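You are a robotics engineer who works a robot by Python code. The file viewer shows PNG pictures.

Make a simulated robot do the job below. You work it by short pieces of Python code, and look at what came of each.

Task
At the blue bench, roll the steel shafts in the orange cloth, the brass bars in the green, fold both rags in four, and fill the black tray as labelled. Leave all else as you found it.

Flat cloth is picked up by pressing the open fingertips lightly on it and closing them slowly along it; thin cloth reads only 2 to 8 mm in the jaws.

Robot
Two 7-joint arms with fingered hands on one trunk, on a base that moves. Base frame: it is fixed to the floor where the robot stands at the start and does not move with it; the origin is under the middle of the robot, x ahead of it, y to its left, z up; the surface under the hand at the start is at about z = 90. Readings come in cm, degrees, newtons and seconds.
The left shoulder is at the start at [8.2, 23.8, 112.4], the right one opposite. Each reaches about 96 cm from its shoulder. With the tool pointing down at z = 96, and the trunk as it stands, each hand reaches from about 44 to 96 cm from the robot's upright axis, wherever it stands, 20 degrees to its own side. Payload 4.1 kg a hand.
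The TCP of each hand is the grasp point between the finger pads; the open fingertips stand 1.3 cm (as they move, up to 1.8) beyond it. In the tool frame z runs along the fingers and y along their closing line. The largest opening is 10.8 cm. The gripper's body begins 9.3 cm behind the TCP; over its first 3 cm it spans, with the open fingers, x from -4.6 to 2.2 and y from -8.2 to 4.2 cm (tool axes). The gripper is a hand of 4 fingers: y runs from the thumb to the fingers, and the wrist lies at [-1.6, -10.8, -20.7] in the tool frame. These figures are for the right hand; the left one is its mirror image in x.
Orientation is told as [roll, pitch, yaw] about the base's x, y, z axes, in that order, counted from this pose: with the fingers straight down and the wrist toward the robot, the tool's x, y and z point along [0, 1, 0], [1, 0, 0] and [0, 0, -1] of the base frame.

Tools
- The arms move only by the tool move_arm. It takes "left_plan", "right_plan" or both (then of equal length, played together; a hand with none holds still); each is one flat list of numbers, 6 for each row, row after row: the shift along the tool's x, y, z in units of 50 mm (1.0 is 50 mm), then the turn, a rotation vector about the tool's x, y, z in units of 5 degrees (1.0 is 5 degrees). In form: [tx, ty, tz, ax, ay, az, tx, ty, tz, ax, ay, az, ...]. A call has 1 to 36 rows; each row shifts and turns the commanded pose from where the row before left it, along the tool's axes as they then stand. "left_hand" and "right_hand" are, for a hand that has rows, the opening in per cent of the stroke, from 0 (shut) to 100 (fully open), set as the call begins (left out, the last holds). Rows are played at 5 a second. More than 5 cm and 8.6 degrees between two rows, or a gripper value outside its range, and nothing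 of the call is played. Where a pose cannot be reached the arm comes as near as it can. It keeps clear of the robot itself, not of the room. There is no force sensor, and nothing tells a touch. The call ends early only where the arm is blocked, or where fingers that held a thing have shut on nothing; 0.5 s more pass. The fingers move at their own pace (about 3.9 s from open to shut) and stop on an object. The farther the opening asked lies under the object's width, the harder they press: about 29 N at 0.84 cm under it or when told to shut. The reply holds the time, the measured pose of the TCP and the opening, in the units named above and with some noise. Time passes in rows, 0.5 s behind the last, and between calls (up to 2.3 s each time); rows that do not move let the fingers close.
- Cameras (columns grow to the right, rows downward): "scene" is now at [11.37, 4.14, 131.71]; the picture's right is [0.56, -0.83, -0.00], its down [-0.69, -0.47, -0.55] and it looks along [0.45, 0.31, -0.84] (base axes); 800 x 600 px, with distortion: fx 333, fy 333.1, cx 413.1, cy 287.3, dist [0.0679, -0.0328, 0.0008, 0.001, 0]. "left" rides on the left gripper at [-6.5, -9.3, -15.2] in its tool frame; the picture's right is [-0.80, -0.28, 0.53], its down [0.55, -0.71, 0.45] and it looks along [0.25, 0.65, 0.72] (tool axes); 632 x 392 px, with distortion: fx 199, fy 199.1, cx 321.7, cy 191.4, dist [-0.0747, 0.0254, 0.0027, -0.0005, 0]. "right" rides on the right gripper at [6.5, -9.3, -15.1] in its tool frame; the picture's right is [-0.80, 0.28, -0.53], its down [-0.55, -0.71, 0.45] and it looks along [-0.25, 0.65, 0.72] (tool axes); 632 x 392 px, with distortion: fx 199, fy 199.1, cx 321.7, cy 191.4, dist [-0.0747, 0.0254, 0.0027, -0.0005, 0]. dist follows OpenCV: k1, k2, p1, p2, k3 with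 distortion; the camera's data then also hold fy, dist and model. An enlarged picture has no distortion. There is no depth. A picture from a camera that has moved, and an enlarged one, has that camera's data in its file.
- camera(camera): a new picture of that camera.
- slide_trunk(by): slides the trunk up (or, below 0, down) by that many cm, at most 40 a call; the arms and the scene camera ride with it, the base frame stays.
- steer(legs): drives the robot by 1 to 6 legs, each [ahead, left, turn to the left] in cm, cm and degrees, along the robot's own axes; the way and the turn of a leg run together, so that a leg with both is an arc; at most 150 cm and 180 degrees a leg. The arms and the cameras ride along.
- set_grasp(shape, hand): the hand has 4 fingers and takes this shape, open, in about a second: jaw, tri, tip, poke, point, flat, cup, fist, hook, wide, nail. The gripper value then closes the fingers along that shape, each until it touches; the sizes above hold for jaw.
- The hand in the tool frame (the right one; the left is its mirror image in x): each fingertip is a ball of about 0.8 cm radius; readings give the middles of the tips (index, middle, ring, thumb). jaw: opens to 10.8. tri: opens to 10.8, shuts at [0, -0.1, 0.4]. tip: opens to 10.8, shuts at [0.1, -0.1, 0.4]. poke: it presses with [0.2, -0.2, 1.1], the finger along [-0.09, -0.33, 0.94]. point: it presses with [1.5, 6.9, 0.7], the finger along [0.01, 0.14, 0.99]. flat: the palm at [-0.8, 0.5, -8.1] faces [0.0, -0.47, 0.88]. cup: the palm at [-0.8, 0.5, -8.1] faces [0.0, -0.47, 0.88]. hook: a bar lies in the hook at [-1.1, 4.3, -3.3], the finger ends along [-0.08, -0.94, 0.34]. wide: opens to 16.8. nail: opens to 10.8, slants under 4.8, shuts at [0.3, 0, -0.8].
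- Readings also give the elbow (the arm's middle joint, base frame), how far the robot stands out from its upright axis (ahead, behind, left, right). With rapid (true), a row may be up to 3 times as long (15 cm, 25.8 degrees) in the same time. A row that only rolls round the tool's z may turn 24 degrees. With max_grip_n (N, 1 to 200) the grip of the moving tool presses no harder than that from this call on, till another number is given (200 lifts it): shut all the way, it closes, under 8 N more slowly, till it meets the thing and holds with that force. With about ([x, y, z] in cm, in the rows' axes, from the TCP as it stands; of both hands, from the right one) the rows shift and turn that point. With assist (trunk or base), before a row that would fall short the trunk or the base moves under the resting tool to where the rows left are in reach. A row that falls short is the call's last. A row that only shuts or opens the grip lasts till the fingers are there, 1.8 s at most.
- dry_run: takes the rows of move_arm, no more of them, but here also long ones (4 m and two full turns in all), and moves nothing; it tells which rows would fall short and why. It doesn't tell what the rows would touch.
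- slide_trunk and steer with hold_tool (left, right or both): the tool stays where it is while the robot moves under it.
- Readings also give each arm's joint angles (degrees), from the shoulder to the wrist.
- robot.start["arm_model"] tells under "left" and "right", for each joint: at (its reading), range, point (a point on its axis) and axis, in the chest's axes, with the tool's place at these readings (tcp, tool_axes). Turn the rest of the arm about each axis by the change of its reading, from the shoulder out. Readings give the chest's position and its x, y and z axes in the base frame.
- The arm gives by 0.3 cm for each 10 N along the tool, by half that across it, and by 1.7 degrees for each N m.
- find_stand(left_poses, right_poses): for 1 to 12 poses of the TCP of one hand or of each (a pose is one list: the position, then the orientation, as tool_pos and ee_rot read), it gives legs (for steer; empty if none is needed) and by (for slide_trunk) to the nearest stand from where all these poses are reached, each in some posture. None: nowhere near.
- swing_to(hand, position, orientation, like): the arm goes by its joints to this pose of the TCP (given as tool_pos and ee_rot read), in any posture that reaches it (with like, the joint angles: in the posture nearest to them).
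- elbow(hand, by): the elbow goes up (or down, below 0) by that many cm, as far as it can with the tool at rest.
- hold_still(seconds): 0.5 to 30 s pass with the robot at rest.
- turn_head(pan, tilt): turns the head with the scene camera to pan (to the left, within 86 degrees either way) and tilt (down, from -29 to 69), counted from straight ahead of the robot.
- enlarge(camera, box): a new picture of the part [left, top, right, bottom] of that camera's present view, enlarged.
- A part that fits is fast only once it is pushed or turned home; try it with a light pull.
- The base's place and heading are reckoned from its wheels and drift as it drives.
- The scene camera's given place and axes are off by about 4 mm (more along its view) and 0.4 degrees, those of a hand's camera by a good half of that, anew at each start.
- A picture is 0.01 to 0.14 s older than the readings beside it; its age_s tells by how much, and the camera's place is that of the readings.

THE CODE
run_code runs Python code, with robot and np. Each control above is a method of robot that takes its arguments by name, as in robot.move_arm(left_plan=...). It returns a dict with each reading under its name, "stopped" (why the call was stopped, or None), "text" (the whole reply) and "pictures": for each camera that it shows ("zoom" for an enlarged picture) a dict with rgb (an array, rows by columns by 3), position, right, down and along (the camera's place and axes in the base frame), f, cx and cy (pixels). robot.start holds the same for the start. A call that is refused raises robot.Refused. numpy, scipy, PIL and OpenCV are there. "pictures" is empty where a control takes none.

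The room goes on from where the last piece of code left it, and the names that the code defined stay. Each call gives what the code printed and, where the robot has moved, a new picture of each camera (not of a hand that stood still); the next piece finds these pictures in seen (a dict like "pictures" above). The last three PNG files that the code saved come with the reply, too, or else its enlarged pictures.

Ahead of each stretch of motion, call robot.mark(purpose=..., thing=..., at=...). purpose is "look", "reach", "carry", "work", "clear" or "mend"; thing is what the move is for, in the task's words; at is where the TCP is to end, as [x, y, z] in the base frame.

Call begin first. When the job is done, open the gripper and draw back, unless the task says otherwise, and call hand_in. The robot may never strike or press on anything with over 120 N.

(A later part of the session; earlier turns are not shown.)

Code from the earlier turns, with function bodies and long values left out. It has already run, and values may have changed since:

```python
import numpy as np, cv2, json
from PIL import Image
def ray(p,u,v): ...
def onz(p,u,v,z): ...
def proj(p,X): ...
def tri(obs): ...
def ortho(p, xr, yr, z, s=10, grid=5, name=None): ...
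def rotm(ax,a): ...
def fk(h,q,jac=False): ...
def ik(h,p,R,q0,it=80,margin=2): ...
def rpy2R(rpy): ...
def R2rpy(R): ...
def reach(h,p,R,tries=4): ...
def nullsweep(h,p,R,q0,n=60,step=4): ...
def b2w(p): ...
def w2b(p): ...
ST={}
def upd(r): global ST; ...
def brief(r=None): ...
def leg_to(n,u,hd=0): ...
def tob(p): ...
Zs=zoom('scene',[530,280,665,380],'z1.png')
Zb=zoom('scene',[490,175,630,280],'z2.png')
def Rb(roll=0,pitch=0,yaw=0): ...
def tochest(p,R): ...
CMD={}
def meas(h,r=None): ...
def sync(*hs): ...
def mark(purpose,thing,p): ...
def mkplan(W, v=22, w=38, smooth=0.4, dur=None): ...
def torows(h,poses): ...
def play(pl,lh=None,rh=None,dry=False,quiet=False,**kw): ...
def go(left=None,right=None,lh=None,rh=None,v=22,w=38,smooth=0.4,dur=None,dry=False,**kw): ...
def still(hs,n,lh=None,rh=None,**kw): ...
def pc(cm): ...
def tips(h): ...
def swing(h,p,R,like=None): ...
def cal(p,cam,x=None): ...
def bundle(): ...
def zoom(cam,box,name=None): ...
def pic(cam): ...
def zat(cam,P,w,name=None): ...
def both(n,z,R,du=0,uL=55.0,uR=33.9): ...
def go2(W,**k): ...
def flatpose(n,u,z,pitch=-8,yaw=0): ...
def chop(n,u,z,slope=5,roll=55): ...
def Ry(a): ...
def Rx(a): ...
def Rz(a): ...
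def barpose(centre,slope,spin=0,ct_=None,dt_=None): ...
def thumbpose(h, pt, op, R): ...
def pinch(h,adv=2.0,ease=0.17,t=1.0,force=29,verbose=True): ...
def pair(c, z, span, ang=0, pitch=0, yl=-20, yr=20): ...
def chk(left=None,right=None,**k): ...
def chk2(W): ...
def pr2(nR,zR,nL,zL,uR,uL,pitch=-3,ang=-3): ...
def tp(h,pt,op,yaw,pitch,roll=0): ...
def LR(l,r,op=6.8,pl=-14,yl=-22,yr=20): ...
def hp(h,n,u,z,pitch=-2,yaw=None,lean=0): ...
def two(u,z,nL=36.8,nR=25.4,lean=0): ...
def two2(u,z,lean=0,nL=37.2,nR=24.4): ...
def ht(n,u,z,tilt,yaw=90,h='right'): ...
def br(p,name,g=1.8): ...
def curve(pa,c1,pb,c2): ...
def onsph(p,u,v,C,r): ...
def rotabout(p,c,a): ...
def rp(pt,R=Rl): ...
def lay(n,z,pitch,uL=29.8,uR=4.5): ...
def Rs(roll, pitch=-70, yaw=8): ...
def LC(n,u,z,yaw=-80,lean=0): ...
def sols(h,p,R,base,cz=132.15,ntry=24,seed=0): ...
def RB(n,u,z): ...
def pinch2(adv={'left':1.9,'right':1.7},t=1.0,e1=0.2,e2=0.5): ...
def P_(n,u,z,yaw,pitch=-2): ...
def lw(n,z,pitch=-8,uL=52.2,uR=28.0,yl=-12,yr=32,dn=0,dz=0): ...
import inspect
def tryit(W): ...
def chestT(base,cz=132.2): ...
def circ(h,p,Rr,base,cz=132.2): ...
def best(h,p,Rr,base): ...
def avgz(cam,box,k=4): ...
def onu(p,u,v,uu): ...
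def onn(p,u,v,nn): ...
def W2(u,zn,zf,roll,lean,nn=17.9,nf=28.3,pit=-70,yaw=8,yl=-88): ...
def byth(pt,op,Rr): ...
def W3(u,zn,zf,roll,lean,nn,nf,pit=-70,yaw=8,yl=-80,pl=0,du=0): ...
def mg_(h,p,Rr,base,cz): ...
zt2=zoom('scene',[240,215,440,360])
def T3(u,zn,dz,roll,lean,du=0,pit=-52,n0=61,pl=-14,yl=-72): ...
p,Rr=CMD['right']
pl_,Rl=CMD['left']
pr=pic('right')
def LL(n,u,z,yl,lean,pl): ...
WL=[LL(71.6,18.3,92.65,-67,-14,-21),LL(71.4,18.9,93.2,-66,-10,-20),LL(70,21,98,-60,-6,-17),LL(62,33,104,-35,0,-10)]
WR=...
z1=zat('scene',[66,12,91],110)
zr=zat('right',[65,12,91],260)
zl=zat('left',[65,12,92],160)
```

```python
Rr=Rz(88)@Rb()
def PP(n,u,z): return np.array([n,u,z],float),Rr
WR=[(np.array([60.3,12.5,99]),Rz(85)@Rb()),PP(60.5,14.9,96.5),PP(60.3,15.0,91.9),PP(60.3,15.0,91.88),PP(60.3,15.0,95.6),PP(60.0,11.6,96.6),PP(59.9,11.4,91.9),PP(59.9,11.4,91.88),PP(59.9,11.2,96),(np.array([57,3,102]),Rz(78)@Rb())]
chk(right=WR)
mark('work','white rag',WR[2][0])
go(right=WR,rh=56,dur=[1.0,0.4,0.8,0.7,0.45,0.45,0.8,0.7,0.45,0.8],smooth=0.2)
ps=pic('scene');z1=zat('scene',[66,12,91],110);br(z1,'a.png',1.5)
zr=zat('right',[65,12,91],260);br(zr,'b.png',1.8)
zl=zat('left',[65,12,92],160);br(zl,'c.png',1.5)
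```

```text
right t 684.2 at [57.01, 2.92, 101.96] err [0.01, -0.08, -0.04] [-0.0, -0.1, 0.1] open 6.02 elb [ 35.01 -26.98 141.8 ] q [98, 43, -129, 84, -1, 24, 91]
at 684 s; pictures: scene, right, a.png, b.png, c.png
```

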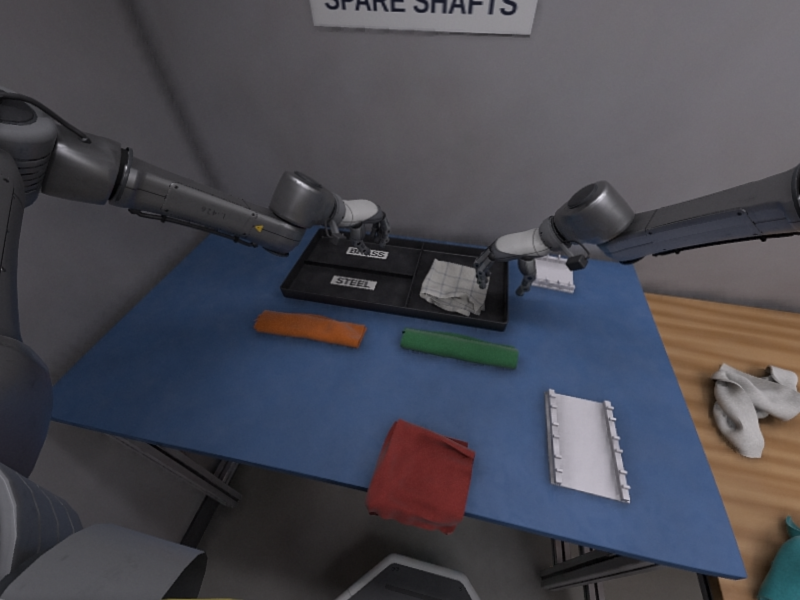

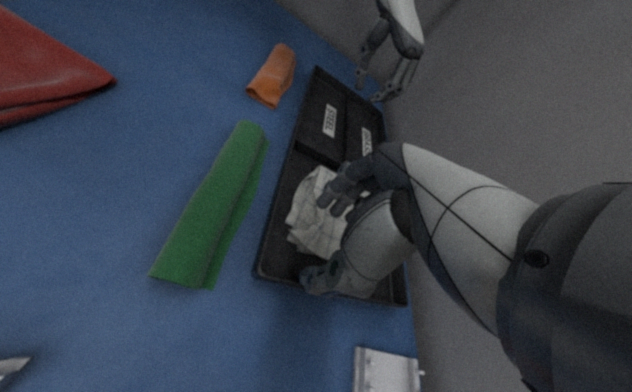

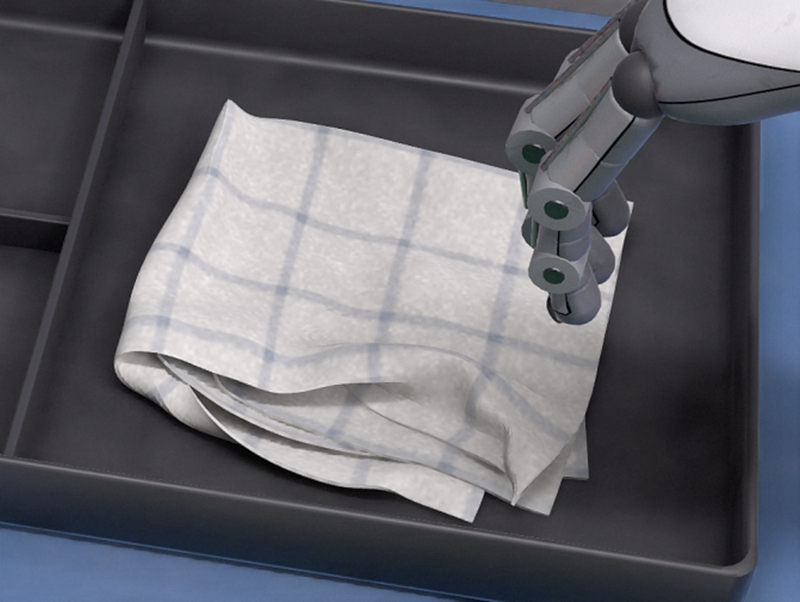

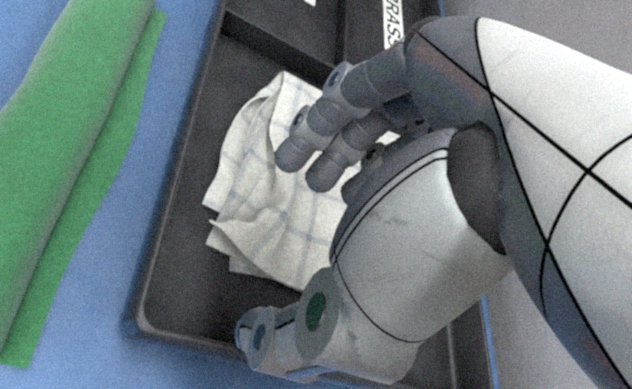

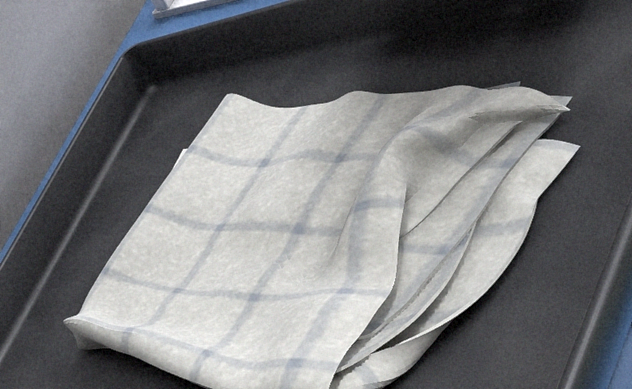

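```python
zg=zoom('scene',[385,305,535,395]);br(zg,'a.png',1.7)
zo=zoom('scene',[240,290,385,370]);br(zo,'b.png',1.7)
zl=zat('left',[48,18,91],170);br(zl,'c.png',1.7)
import types
fs=[k for k,v in globals().items() if isinstance(v,types.FunctionType)];print(fs)
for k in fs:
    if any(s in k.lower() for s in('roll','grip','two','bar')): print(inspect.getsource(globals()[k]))
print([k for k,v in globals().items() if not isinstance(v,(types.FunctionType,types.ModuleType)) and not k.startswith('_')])
```

```text
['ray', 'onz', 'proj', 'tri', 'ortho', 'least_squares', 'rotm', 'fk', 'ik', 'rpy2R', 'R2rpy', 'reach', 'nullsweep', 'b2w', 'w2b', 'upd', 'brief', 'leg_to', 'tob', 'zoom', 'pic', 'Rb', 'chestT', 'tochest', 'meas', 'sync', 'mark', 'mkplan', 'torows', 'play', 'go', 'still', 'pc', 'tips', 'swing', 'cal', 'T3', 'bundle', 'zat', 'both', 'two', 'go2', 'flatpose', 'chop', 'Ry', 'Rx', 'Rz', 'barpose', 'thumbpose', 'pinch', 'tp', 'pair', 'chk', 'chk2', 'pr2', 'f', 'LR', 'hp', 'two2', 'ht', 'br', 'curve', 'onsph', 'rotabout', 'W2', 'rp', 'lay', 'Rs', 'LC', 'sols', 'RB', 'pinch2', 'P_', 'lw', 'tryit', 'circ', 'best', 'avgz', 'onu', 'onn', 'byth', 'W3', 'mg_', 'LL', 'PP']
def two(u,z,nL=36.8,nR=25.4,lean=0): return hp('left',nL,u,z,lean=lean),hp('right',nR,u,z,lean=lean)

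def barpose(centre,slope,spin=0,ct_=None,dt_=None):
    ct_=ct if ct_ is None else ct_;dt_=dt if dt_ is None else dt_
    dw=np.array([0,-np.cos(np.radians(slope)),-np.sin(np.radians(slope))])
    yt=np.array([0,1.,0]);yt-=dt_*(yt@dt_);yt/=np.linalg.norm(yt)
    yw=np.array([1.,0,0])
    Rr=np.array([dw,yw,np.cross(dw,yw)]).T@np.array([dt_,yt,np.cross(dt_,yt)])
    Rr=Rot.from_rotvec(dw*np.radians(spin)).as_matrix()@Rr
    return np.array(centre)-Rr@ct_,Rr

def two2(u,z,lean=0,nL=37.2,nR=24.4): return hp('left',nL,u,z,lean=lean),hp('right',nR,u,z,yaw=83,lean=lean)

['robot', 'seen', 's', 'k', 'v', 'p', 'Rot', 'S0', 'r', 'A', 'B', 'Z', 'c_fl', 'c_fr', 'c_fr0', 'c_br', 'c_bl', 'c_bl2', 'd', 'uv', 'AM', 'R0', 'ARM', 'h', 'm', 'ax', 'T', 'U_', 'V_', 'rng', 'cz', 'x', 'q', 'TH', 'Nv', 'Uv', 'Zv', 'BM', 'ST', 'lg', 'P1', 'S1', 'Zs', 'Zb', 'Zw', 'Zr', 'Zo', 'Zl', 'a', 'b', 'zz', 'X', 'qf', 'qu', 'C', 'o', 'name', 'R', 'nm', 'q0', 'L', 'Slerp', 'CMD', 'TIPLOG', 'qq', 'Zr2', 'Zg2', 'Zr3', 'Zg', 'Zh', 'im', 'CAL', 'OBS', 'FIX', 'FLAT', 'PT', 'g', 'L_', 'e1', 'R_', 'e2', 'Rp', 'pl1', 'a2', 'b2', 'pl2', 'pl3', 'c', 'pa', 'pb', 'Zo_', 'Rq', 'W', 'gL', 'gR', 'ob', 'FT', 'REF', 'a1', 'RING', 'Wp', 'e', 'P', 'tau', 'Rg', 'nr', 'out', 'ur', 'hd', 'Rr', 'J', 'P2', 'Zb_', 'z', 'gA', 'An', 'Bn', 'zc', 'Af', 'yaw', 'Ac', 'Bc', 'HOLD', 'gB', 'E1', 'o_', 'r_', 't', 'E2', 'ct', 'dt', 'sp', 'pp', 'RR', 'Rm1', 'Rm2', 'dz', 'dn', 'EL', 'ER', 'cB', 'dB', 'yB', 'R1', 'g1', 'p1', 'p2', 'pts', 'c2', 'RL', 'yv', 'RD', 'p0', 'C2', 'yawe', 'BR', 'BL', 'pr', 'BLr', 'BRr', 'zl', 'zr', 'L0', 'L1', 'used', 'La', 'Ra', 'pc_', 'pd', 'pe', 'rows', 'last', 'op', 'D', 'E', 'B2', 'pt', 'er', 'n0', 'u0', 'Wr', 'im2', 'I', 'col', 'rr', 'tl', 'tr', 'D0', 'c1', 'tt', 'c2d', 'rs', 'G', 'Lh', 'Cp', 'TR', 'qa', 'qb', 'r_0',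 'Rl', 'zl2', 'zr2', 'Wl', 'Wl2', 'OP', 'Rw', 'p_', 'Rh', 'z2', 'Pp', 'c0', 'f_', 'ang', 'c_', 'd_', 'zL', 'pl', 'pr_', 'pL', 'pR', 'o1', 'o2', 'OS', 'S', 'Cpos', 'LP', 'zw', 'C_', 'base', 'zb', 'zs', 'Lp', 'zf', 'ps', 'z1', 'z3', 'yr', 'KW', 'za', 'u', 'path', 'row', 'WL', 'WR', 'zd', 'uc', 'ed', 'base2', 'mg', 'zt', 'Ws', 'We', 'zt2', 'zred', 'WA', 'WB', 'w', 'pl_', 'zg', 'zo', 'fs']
at 684 s; pictures: a.png, b.png, c.png
```

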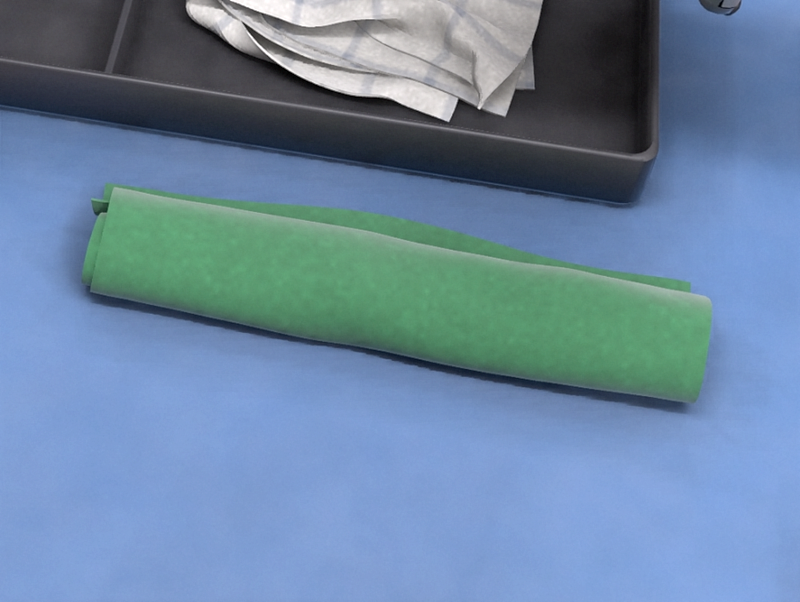

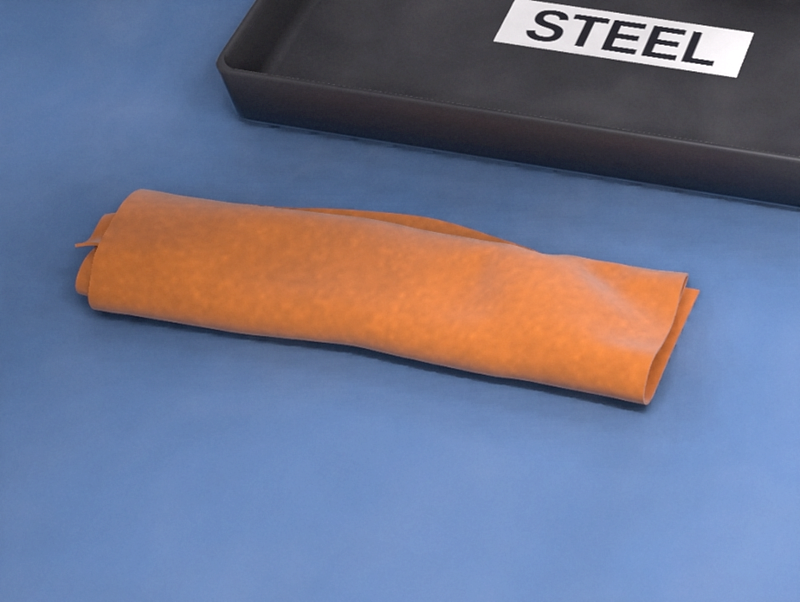

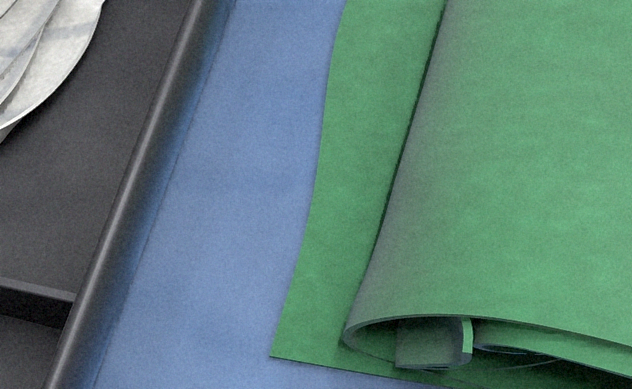

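```python
Image.fromarray(Zs['rgb']).save('a.png');Image.fromarray(Zb['rgb']).save('b.png')
print(Zs['position'],Zb['position'])
zr=zat('right',[48,0,91],170);br(zr,'c.png',2.0)
```

```text
[-10.28  24.24 152.81] [-10.28  24.24 152.81]
at 684 s; pictures: a.png, b.png, c.png
```

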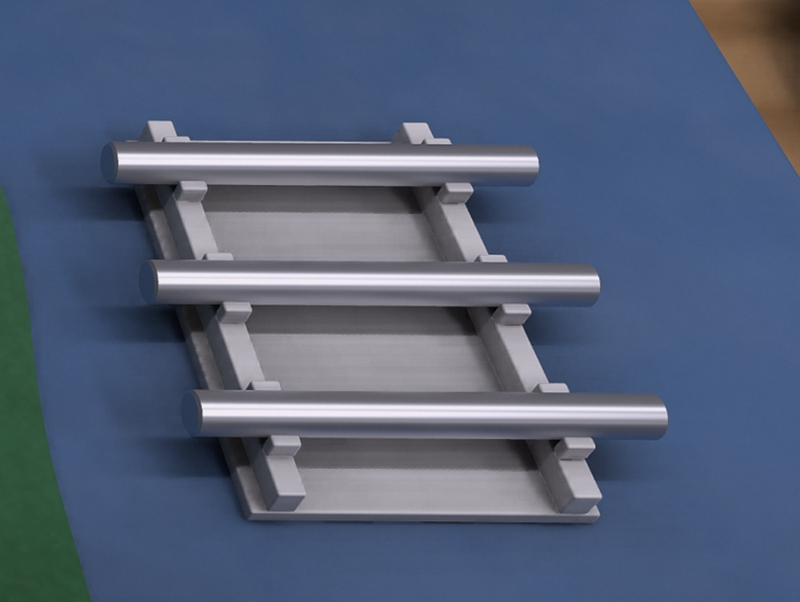

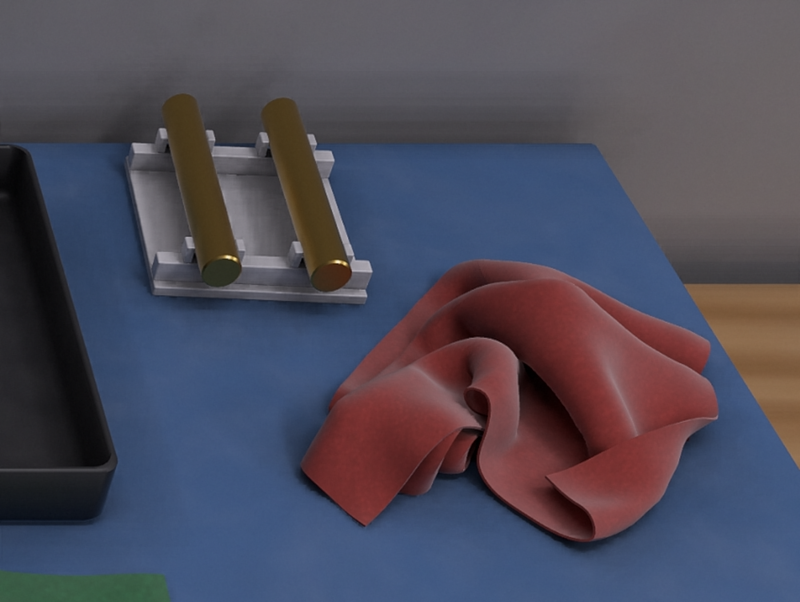

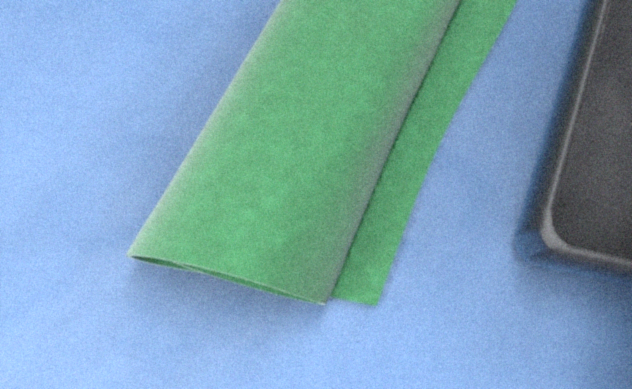

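```python
print('steel len',onz(Zs,190,414,93.2),onz(Zs,665,416,93.2))
print('G ends',tri([(zg,695,402),(zr,131,256)]),tri([(zg,710,300),(zr,326,303)]),tri([(zg,690,283),(zr,377,305)]))
print('G left',tri([(zg,106,184),(zl,270,356)]),tri([(zg,114,189),(zl,346,328)]))
for nm,z_,pts,zz in[('G near',zg,[(91,292),(200,318),(300,338),(360,346),(430,365),(560,385),(690,402)],90.5),('G far',zg,[(114,188),(250,208),(380,234),(470,256),(570,268),(705,297)],92.1),('G flap',zg,[(250,203),(380,213),(500,246),(690,283)],90),
   ('O near',zo,[(90,308),(200,327),(290,341),(360,347),(430,361),(540,384),(648,404)],90.5),('O far',zo,[(140,190),(280,208),(400,226),(500,246),(580,257),(688,273)],91.8),('O flap',zo,[(350,210),(440,219),(500,239)],90)]:
    print(nm,[onz(z_,*q,zz).round(1)[:2].tolist() for q in pts])
pl=pic('left');pr=pic('right')
a=ortho(pl,(40,56),(-6,26),91.2,s=24,grid=2);b=ortho(pr,(40,56),(-6,26),91.2,s=24,grid=2)
Image.fromarray(np.clip(np.vstack([a,b]).astype(float)*1.9,0,255).astype(np.uint8)).save('a.png')
```

```text
steel len [26.47 -5.53 93.2 ] [ 26.55 -21.59  93.2 ]
G ends (array([44.42, -2.5 , 90.76]), [0.09, 0.09]) (array([49.32, -2.9 , 90.94]), [0.05, 0.05]) (array([50.82, -2.47, 89.71]), [0.09, 0.09])
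G left (array([50.73, 22.99, 89.57]), [0.03, 0.03]) (array([49.52, 22.31, 90.99]), [0.02, 0.02])
G near [[44.5, 22.1], [44.2, 17.4], [44.2, 13.3], [44.3, 10.8], [44.1, 8.0], [44.2, 2.8], [44.6, -2.3]]
G far [[48.8, 22.1], [49.0, 16.3], [48.8, 10.7], [48.5, 7.0], [48.8, 2.9], [48.6, -2.5]]
G flap [[50.8, 16.5], [51.5, 10.9], [50.8, 5.6], [50.7, -2.3]]
O near [[41.9, 55.9], [42.0, 51.0], [42.1, 47.0], [42.5, 44.1], [42.4, 41.0], [42.3, 36.3], [42.3, 31.7]]
O far [[47.3, 56.2], [47.6, 49.9], [47.8, 44.4], [47.7, 39.9], [47.9, 36.4], [48.0, 31.7]]
O flap [[49.4, 47.9], [49.8, 43.9], [49.3, 40.9]]
at 684 s; pictures: a.png
```

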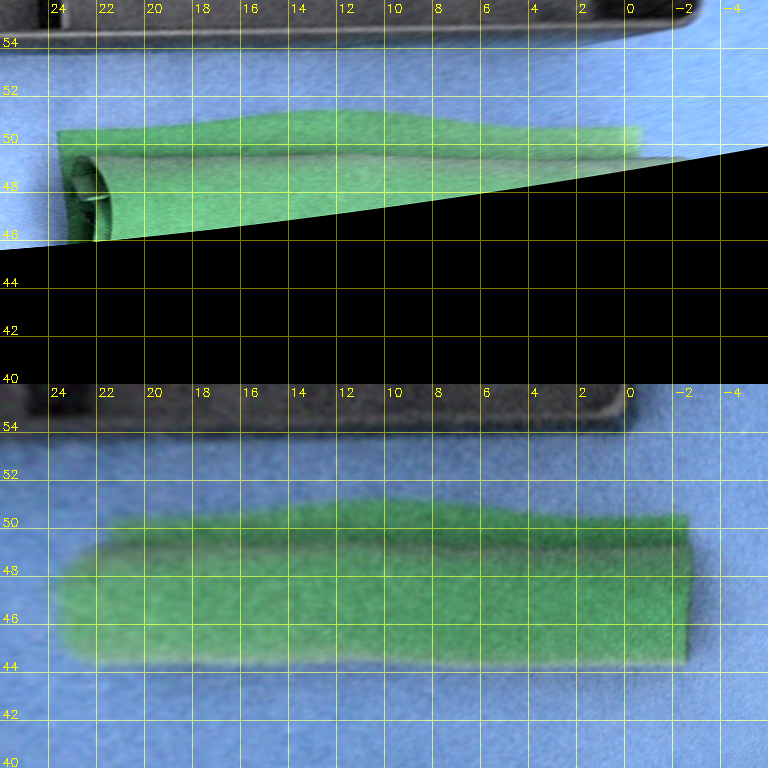

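```python
for zz in(92.6,93.3): print('divider',zz,[onz(zt2,*q,zz).round(1).tolist() for q in[(254,191),(430,216),(615,243)]])
print('divider foot',[onz(zt2,*q,90.2).round(1).tolist() for q in[(262,207),(615,259)]])
WL=[P_(51,41,102,-12,-4),P_(45.25,43.7,96.5,0,-2),P_(45.25,43.7,91.2,0,-2)]
WR=[(np.array([52,-4,105]),Rz(55)@Ry(-6)@Rb()),(np.array([47,-8,107]),Rz(32)@Ry(-14)@Rb()),(np.array([45,-9,107]),Rz(22)@Ry(-20)@Rb())]
chk(left=WL,right=WR)
mark('reach','orange roll with the steel shafts',WL[-1][0])
go(left=WL,right=WR,lh=72,dur=[1.0,0.9,0.9],smooth=0.4)
print(tips('left'))
zo=zat('scene',[46,44,91],140);br(zo,'a.png',1.7)
zl=zat('left',[45,43,91],300);br(zl,'b.png',1.5)
```

```text
divider 92.6 [[65.1, 54.5, 92.6], [65.3, 42.0, 92.6], [65.4, 29.3, 92.6]]
divider 93.3 [[64.4, 54.0, 93.3], [64.6, 41.6, 93.3], [64.7, 29.1, 93.3]]
divider foot [[66.1, 55.0, 90.2], [66.3, 29.6, 90.2]]
left t 688.3 at [45.3, 43.6, 91.31] err [0.05, -0.1, 0.11] [0.0, 0.1, -0.1] open 7.79 elb [ 18.12  65.8  133.8 ] q [68, 77, -117, 118, 0, -42, 114]
right t 688.3 at [45.0, -8.98, 106.97] err [0.0, 0.02, -0.03] [-0.2, 0.2, 0.2] open 6.02 elb [ 21.68 -45.32 139.5 ] q [84, 76, -120, 136, -13, -49, 114]
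[[49.95 42.64 91.04]
 [49.94 44.53 91.11]
 [49.97 46.26 91.43]
 [40.63 44.16 90.85]]
at 688 s; pictures: scene, right, left, a.png, b.png
```

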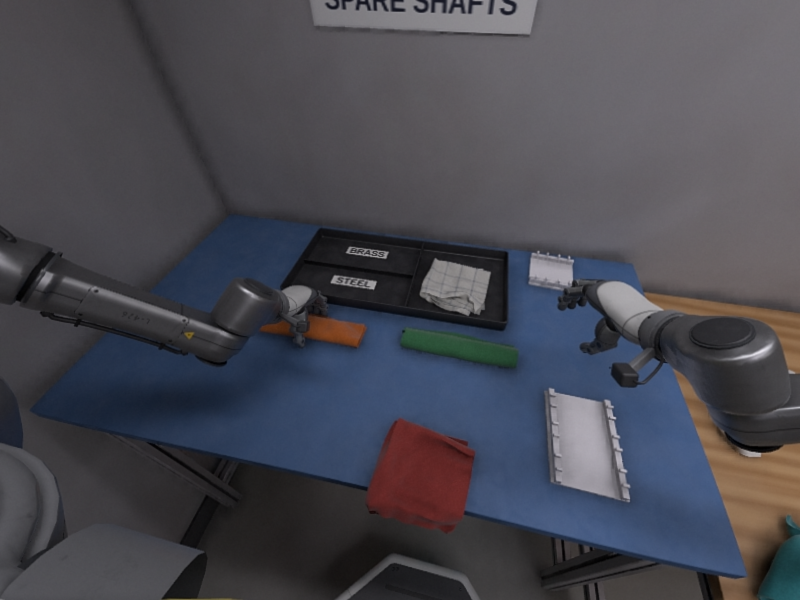

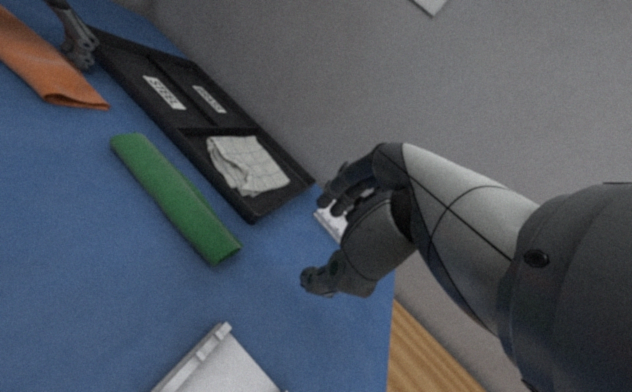

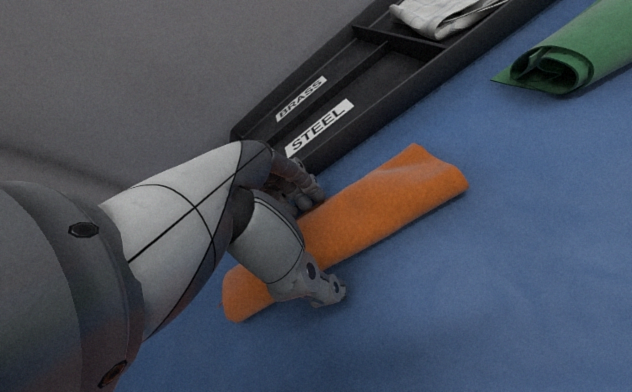

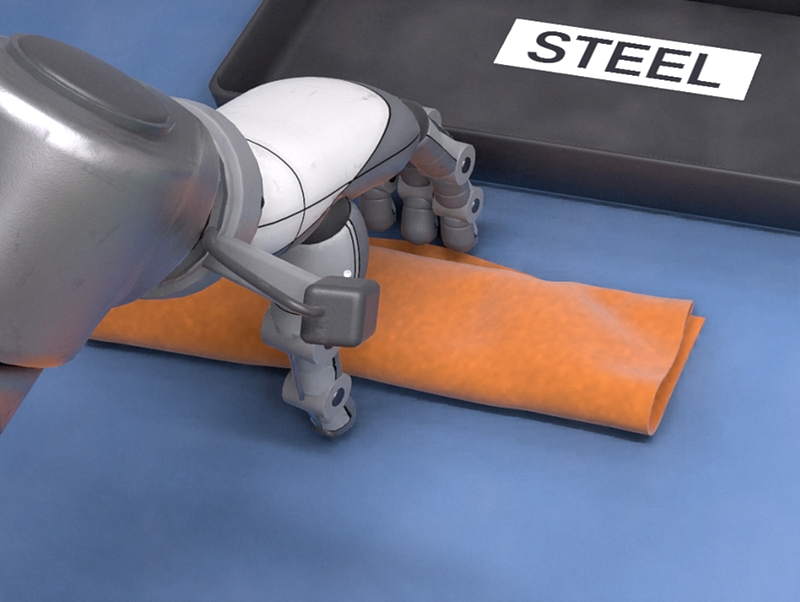

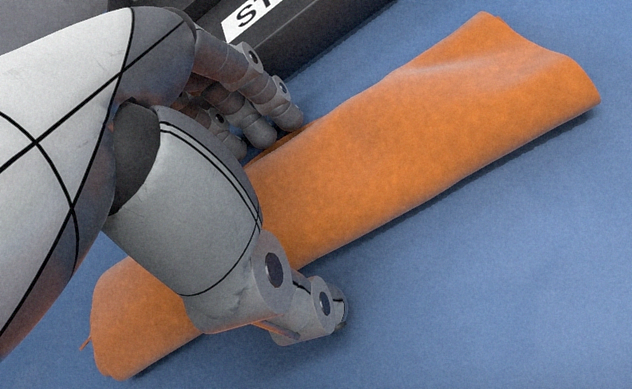

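```python
WL=[P_(45.25,43.7,91.27,0,-2)]
mark('reach','orange roll with the steel shafts',WL[-1][0])
go(left=WL,lh=0,dur=[1.6],smooth=0.2,max_grip_n=29)
print(ST['left_fingertips'])
mark('carry','orange roll with the steel shafts',[45.25,43.7,93.8])
go(left=[P_(45.25,43.7,93.8,0,-2)],v=4,smooth=0.3)
print(ST['left_fingertips'])
zo=zat('scene',[46,44,92],140);br(zo,'a.png',1.7)
zl=zat('left',[45,43,93],300);br(zl,'b.png',1.5)
zr=zat('right',[45,36,92],110);br(zr,'c.png',2.0)
```

```text
left t 692.8 at [45.41, 43.56, 91.38] err [0.16, -0.14, 0.11] [0.1, -0.5, -0.2] open 2.62 elb [ 18.03  65.83 133.7 ] q [67, 77, -117, 118, 0, -42, 114]
[[-0.53, 1.93, 0.63], [0.86, 2.04, 0.62], [2.72, 2.03, -0.06], [0.37, -4.21, 0.3]]
left t 694.5 at [45.31, 43.69, 93.78] err [0.06, -0.01, -0.02] [-0.0, -0.2, -0.1] open 0.71 elb [ 17.23  66.29 135.4 ] q [70, 80, -117, 122, 3, -42, 111]
[[-0.92, 0.55, 0.45], [1.04, 0.94, 0.66], [2.8, 1.19, -0.07], [0.08, -2.26, 0.19]]
at 696 s; pictures: scene, left, a.png, b.png, c.png
```

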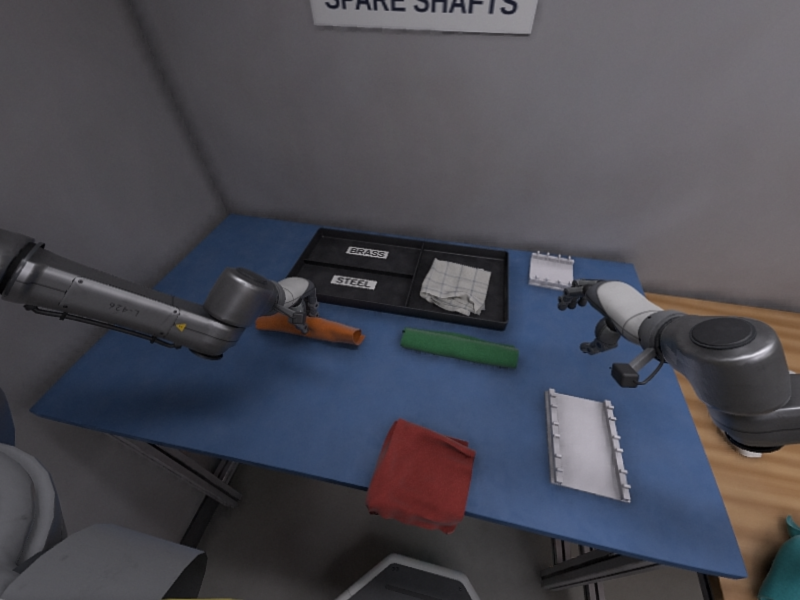

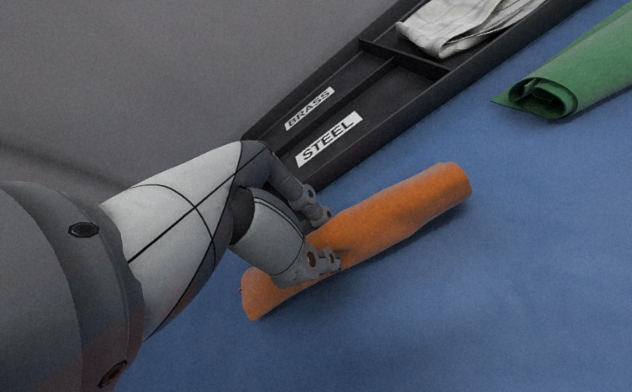

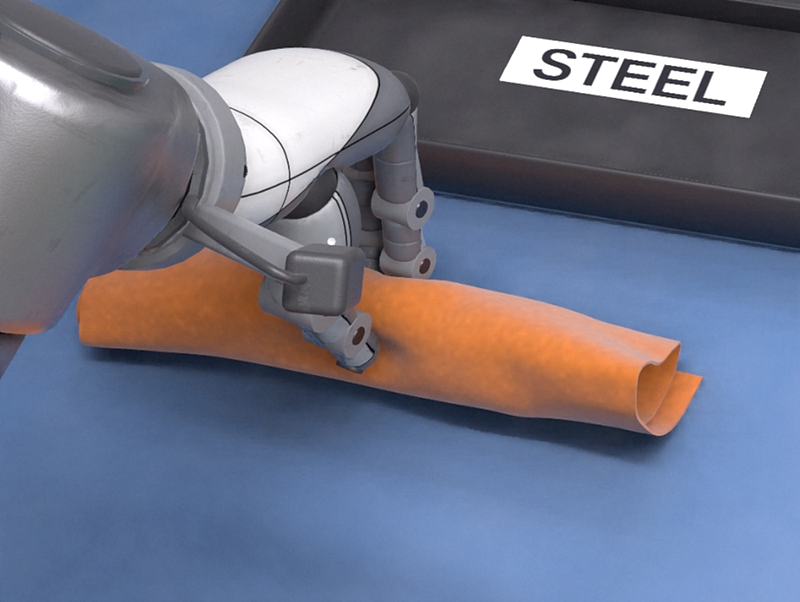

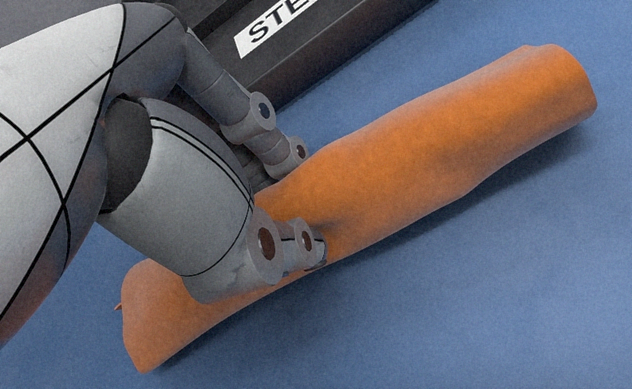

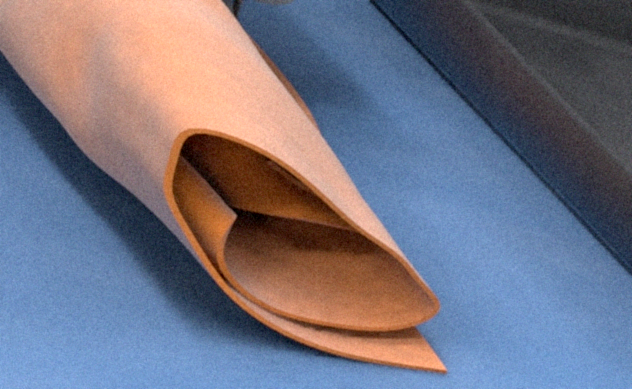

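```python
upd(robot.hold_still(seconds=1.0));print(ST['left_opening'],ST['left_fingertips'])
zo=zat('scene',[45,42,92],110);br(zo,'a.png',1.5)
zl=avgz('left',[220,140,490,330]);br(zl,'b.png',1.6)
zr=avgz('right',[0,0,170,130],6);br(zr,'c.png',1.9)
```

```text
0.0 [[-1.0, 0.38, 0.52], [1.03, 0.6, 0.72], [2.85, 0.7, -0.08], [0.29, -2.44, 0.35]]
at 704 s; pictures: scene, a.png, b.png, c.png
```

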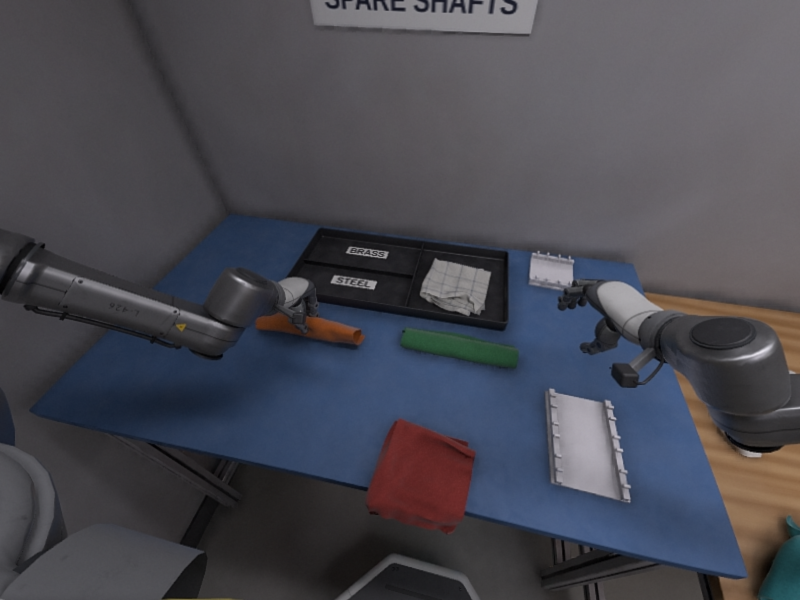

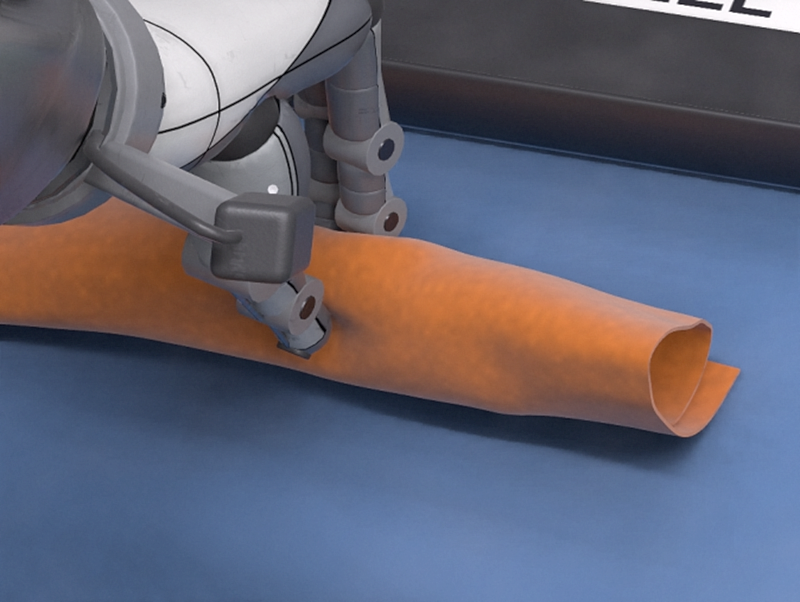

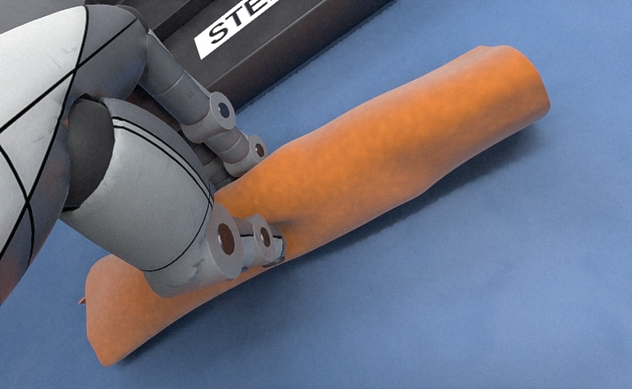

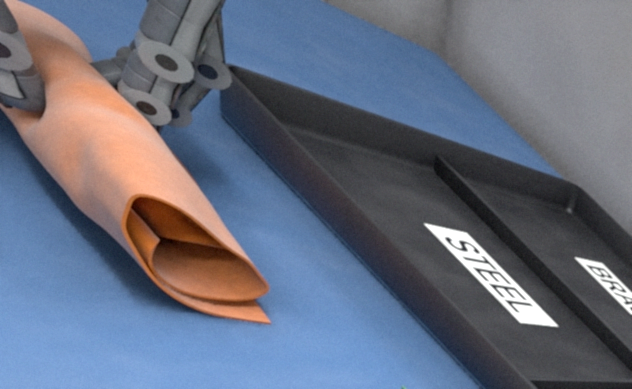

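```python
print('low bulge',tri([(zo,520,414),(zl,424,194)]),tri([(zo,520,414),(zl,424,194),(zr,76,205)]))
print('top',tri([(zo,415,240),(zl,280,147)]))
print('far bulge',tri([(zo,570,283),(zl,372,101)]))
print('mouth top',tri([(zo,708,322),(zl,476,46),(zr,268,290)]),tri([(zo,655,350),(zr,130,200)]))
print('flap corner',tri([(zo,740,369),(zr,270,322)]))
print('mouth bottom',tri([(zo,685,436),(zl,549,112)]))
print('left low',tri([(zo,0,326),(zl,170,325)]))
print(tips('left'))
for pt in[(45,u_,z_) for u_ in(36,) for z_ in(90,91,92,93,94,95)]: print(pt,proj(zr,pt).round())
```

```text
low bulge (array([42.45, 37.24, 90.66]), [0.18, 0.18]) (array([41.99, 37.1 , 91.52]), [0.3, 0.22, 0.11])
top (array([46.32, 41.6 , 93.64]), [0.03, 0.03])
far bulge (array([46.79, 36.87, 92.13]), [0.03, 0.03])
mouth top (array([46.31, 31.94, 91.87]), [0.23, 0.22, 0.29]) (array([42.2 , 32.02, 95.48]), [0.35, 0.35])
flap corner (array([46.02, 31.2 , 90.13]), [0.04, 0.04])
mouth bottom (array([42.49, 31.66, 91.38]), [0.01, 0.01])
left low (array([45.8 , 58.65, 83.84]), [0.75, 0.75])
[[45.76 42.68 93.25]
 [45.99 44.71 93.06]
 [46.07 46.53 93.87]
 [42.94 43.97 93.32]]
(45, 36, 90) [[192. 263.]]
(45, 36, 91) [[191. 247.]]
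(45, 36, 92) [[191. 229.]]
(45, 36, 93) [[190. 211.]]
(45, 36, 94) [[189. 193.]]
(45, 36, 95) [[189. 174.]]
at 704 s; pictures: none, as the robot has not moved
```

```python
WL=[P_(46,43.5,98.3,0,-2),P_(50,42.5,100,0,-2),P_(61.8,39.4,100,0,-2)]
chk(left=WL)
mark('carry','orange roll with the steel shafts',WL[-1][0])
go(left=WL,v=[7,9,11],smooth=0.6)
print(ST['left_fingertips'])
zo=zat('scene',[61,39,95],150);br(zo,'a.png',1.7)
zl=zat('left',[61,39,97],330);br(zl,'b.png',1.6)
zr=zat('right',[61,34,96],130);br(zr,'c.png',2.2)
```

```text
left t 710.0 at [61.95, 39.35, 99.94] err [0.15, -0.05, -0.06] [-0.1, -0.2, -0.1] open 0.0 elb [ 26.91  58.41 139.  ] q [87, 64, -118, 102, 33, -34, 98]
[[-1.0, 0.38, 0.52], [1.02, 0.71, 0.82], [2.82, 0.59, -0.14], [0.29, -2.44, 0.35]]
at 712 s; pictures: scene, left, a.png, b.png, c.png
```

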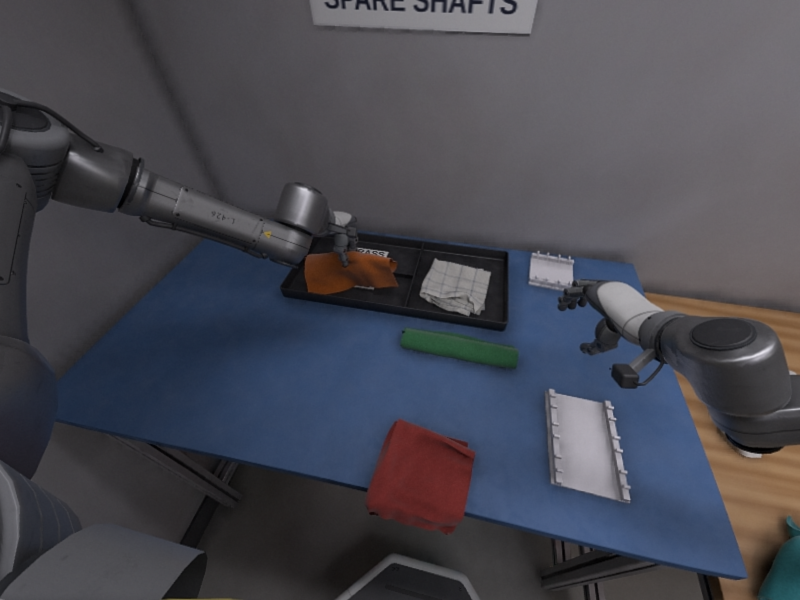

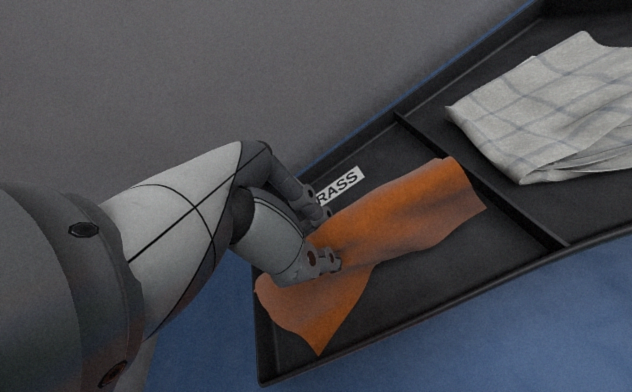

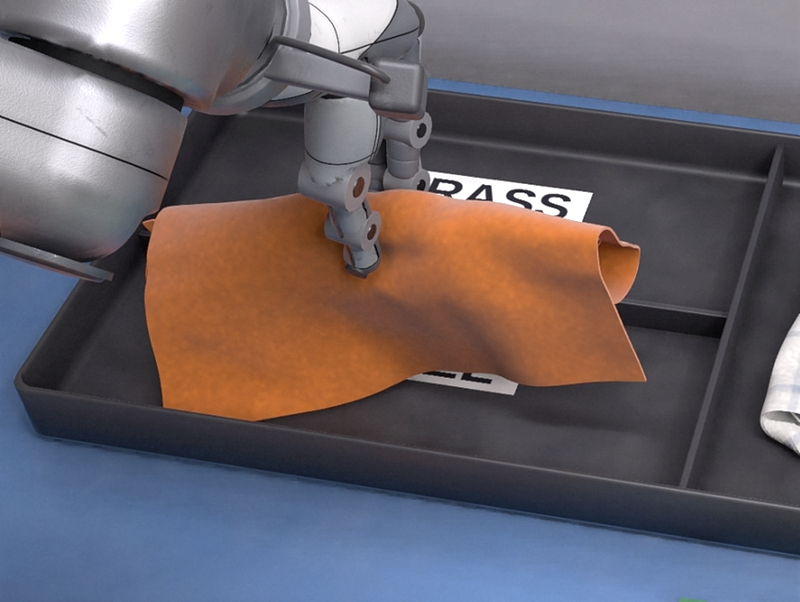

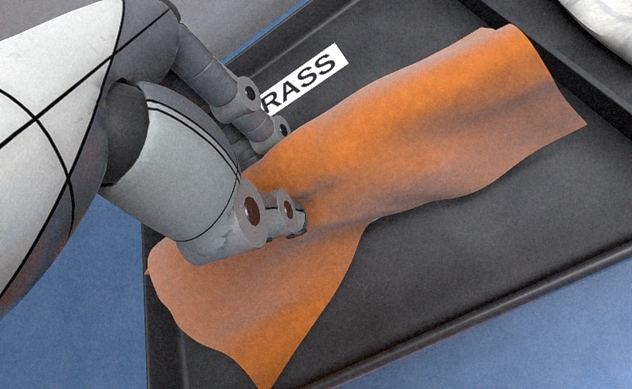

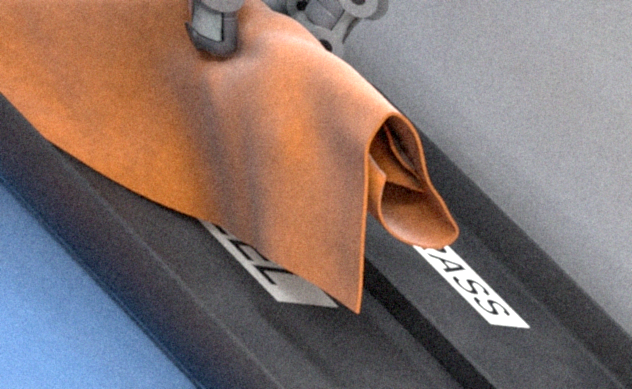

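```python
print('R corner',tri([(zo,646,381),(zl,586,125),(zr,359,313)]))
print('L corner',tri([(zo,163,408),(zl,263,392)]))
print('mid',tri([(zo,420,372),(zl,368,222),(zr,205,220)]))
print('loop bottom',tri([(zo,622,302),(zr,440,247)]),'mouth top',tri([(zo,608,227),(zl,512,25),(zr,395,112)]))
print('left end',tri([(zo,143,223),(zl,146,272)]))
```

```text
R corner (array([58.34, 26.35, 94.96]), [0.12, 0.17, 0.05])
L corner (array([54.27, 48.27, 92.28]), [0.33, 0.33])
mid (array([60.01, 38.26, 91.21]), [0.2, 0.18, 0.35])
loop bottom (array([61.54, 27.76, 97.66]), [0.74, 0.74]) mouth top (array([ 59.23,  28.24, 103.12]), [0.36, 0.23, 0.38])
left end (array([62.16, 52.22, 96.55]), [0.05, 0.05])
at 712 s; pictures: none, as the robot has not moved
```

```python
def LP_(n,u,z,lean,pitch=-2,yaw=0): return np.array([n,u,z],float),Rx(lean)@Rz(yaw)@Ry(pitch)@Rb()
WL=[LP_(64.5,39.4,102.6,5),LP_(70.5,39.4,102.8,7),LP_(71,39.4,100.4,7),LP_(65.5,39.4,99.2,7),LP_(62.3,39.4,97.0,6)]
chk(left=WL)
mark('carry','orange roll with the steel shafts',WL[-1][0])
go(left=WL,v=[8,9,5,7,6],smooth=0.4)
print(ST['left_fingertips'])
zo=zat('scene',[61,39,94],150);br(zo,'a.png',1.7)
zl=zat('left',[61,39,95],330);br(zl,'b.png',1.6)
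zr=zat('right',[62,32,94],130);br(zr,'c.png',2.2)
```

```text
left t 718.9 at [62.42, 39.34, 96.94] err [0.12, -0.06, -0.06] [-0.0, 0.1, 0.0] open 0.0 elb [ 28.9   56.42 137.5 ] q [86, 60, -120, 99, 31, -39, 98]
[[-1.0, 0.38, 0.52], [1.02, 0.71, 0.82], [2.84, 0.39, -0.09], [0.29, -2.44, 0.35]]
at 721 s; pictures: scene, left, a.png, b.png, c.png
```

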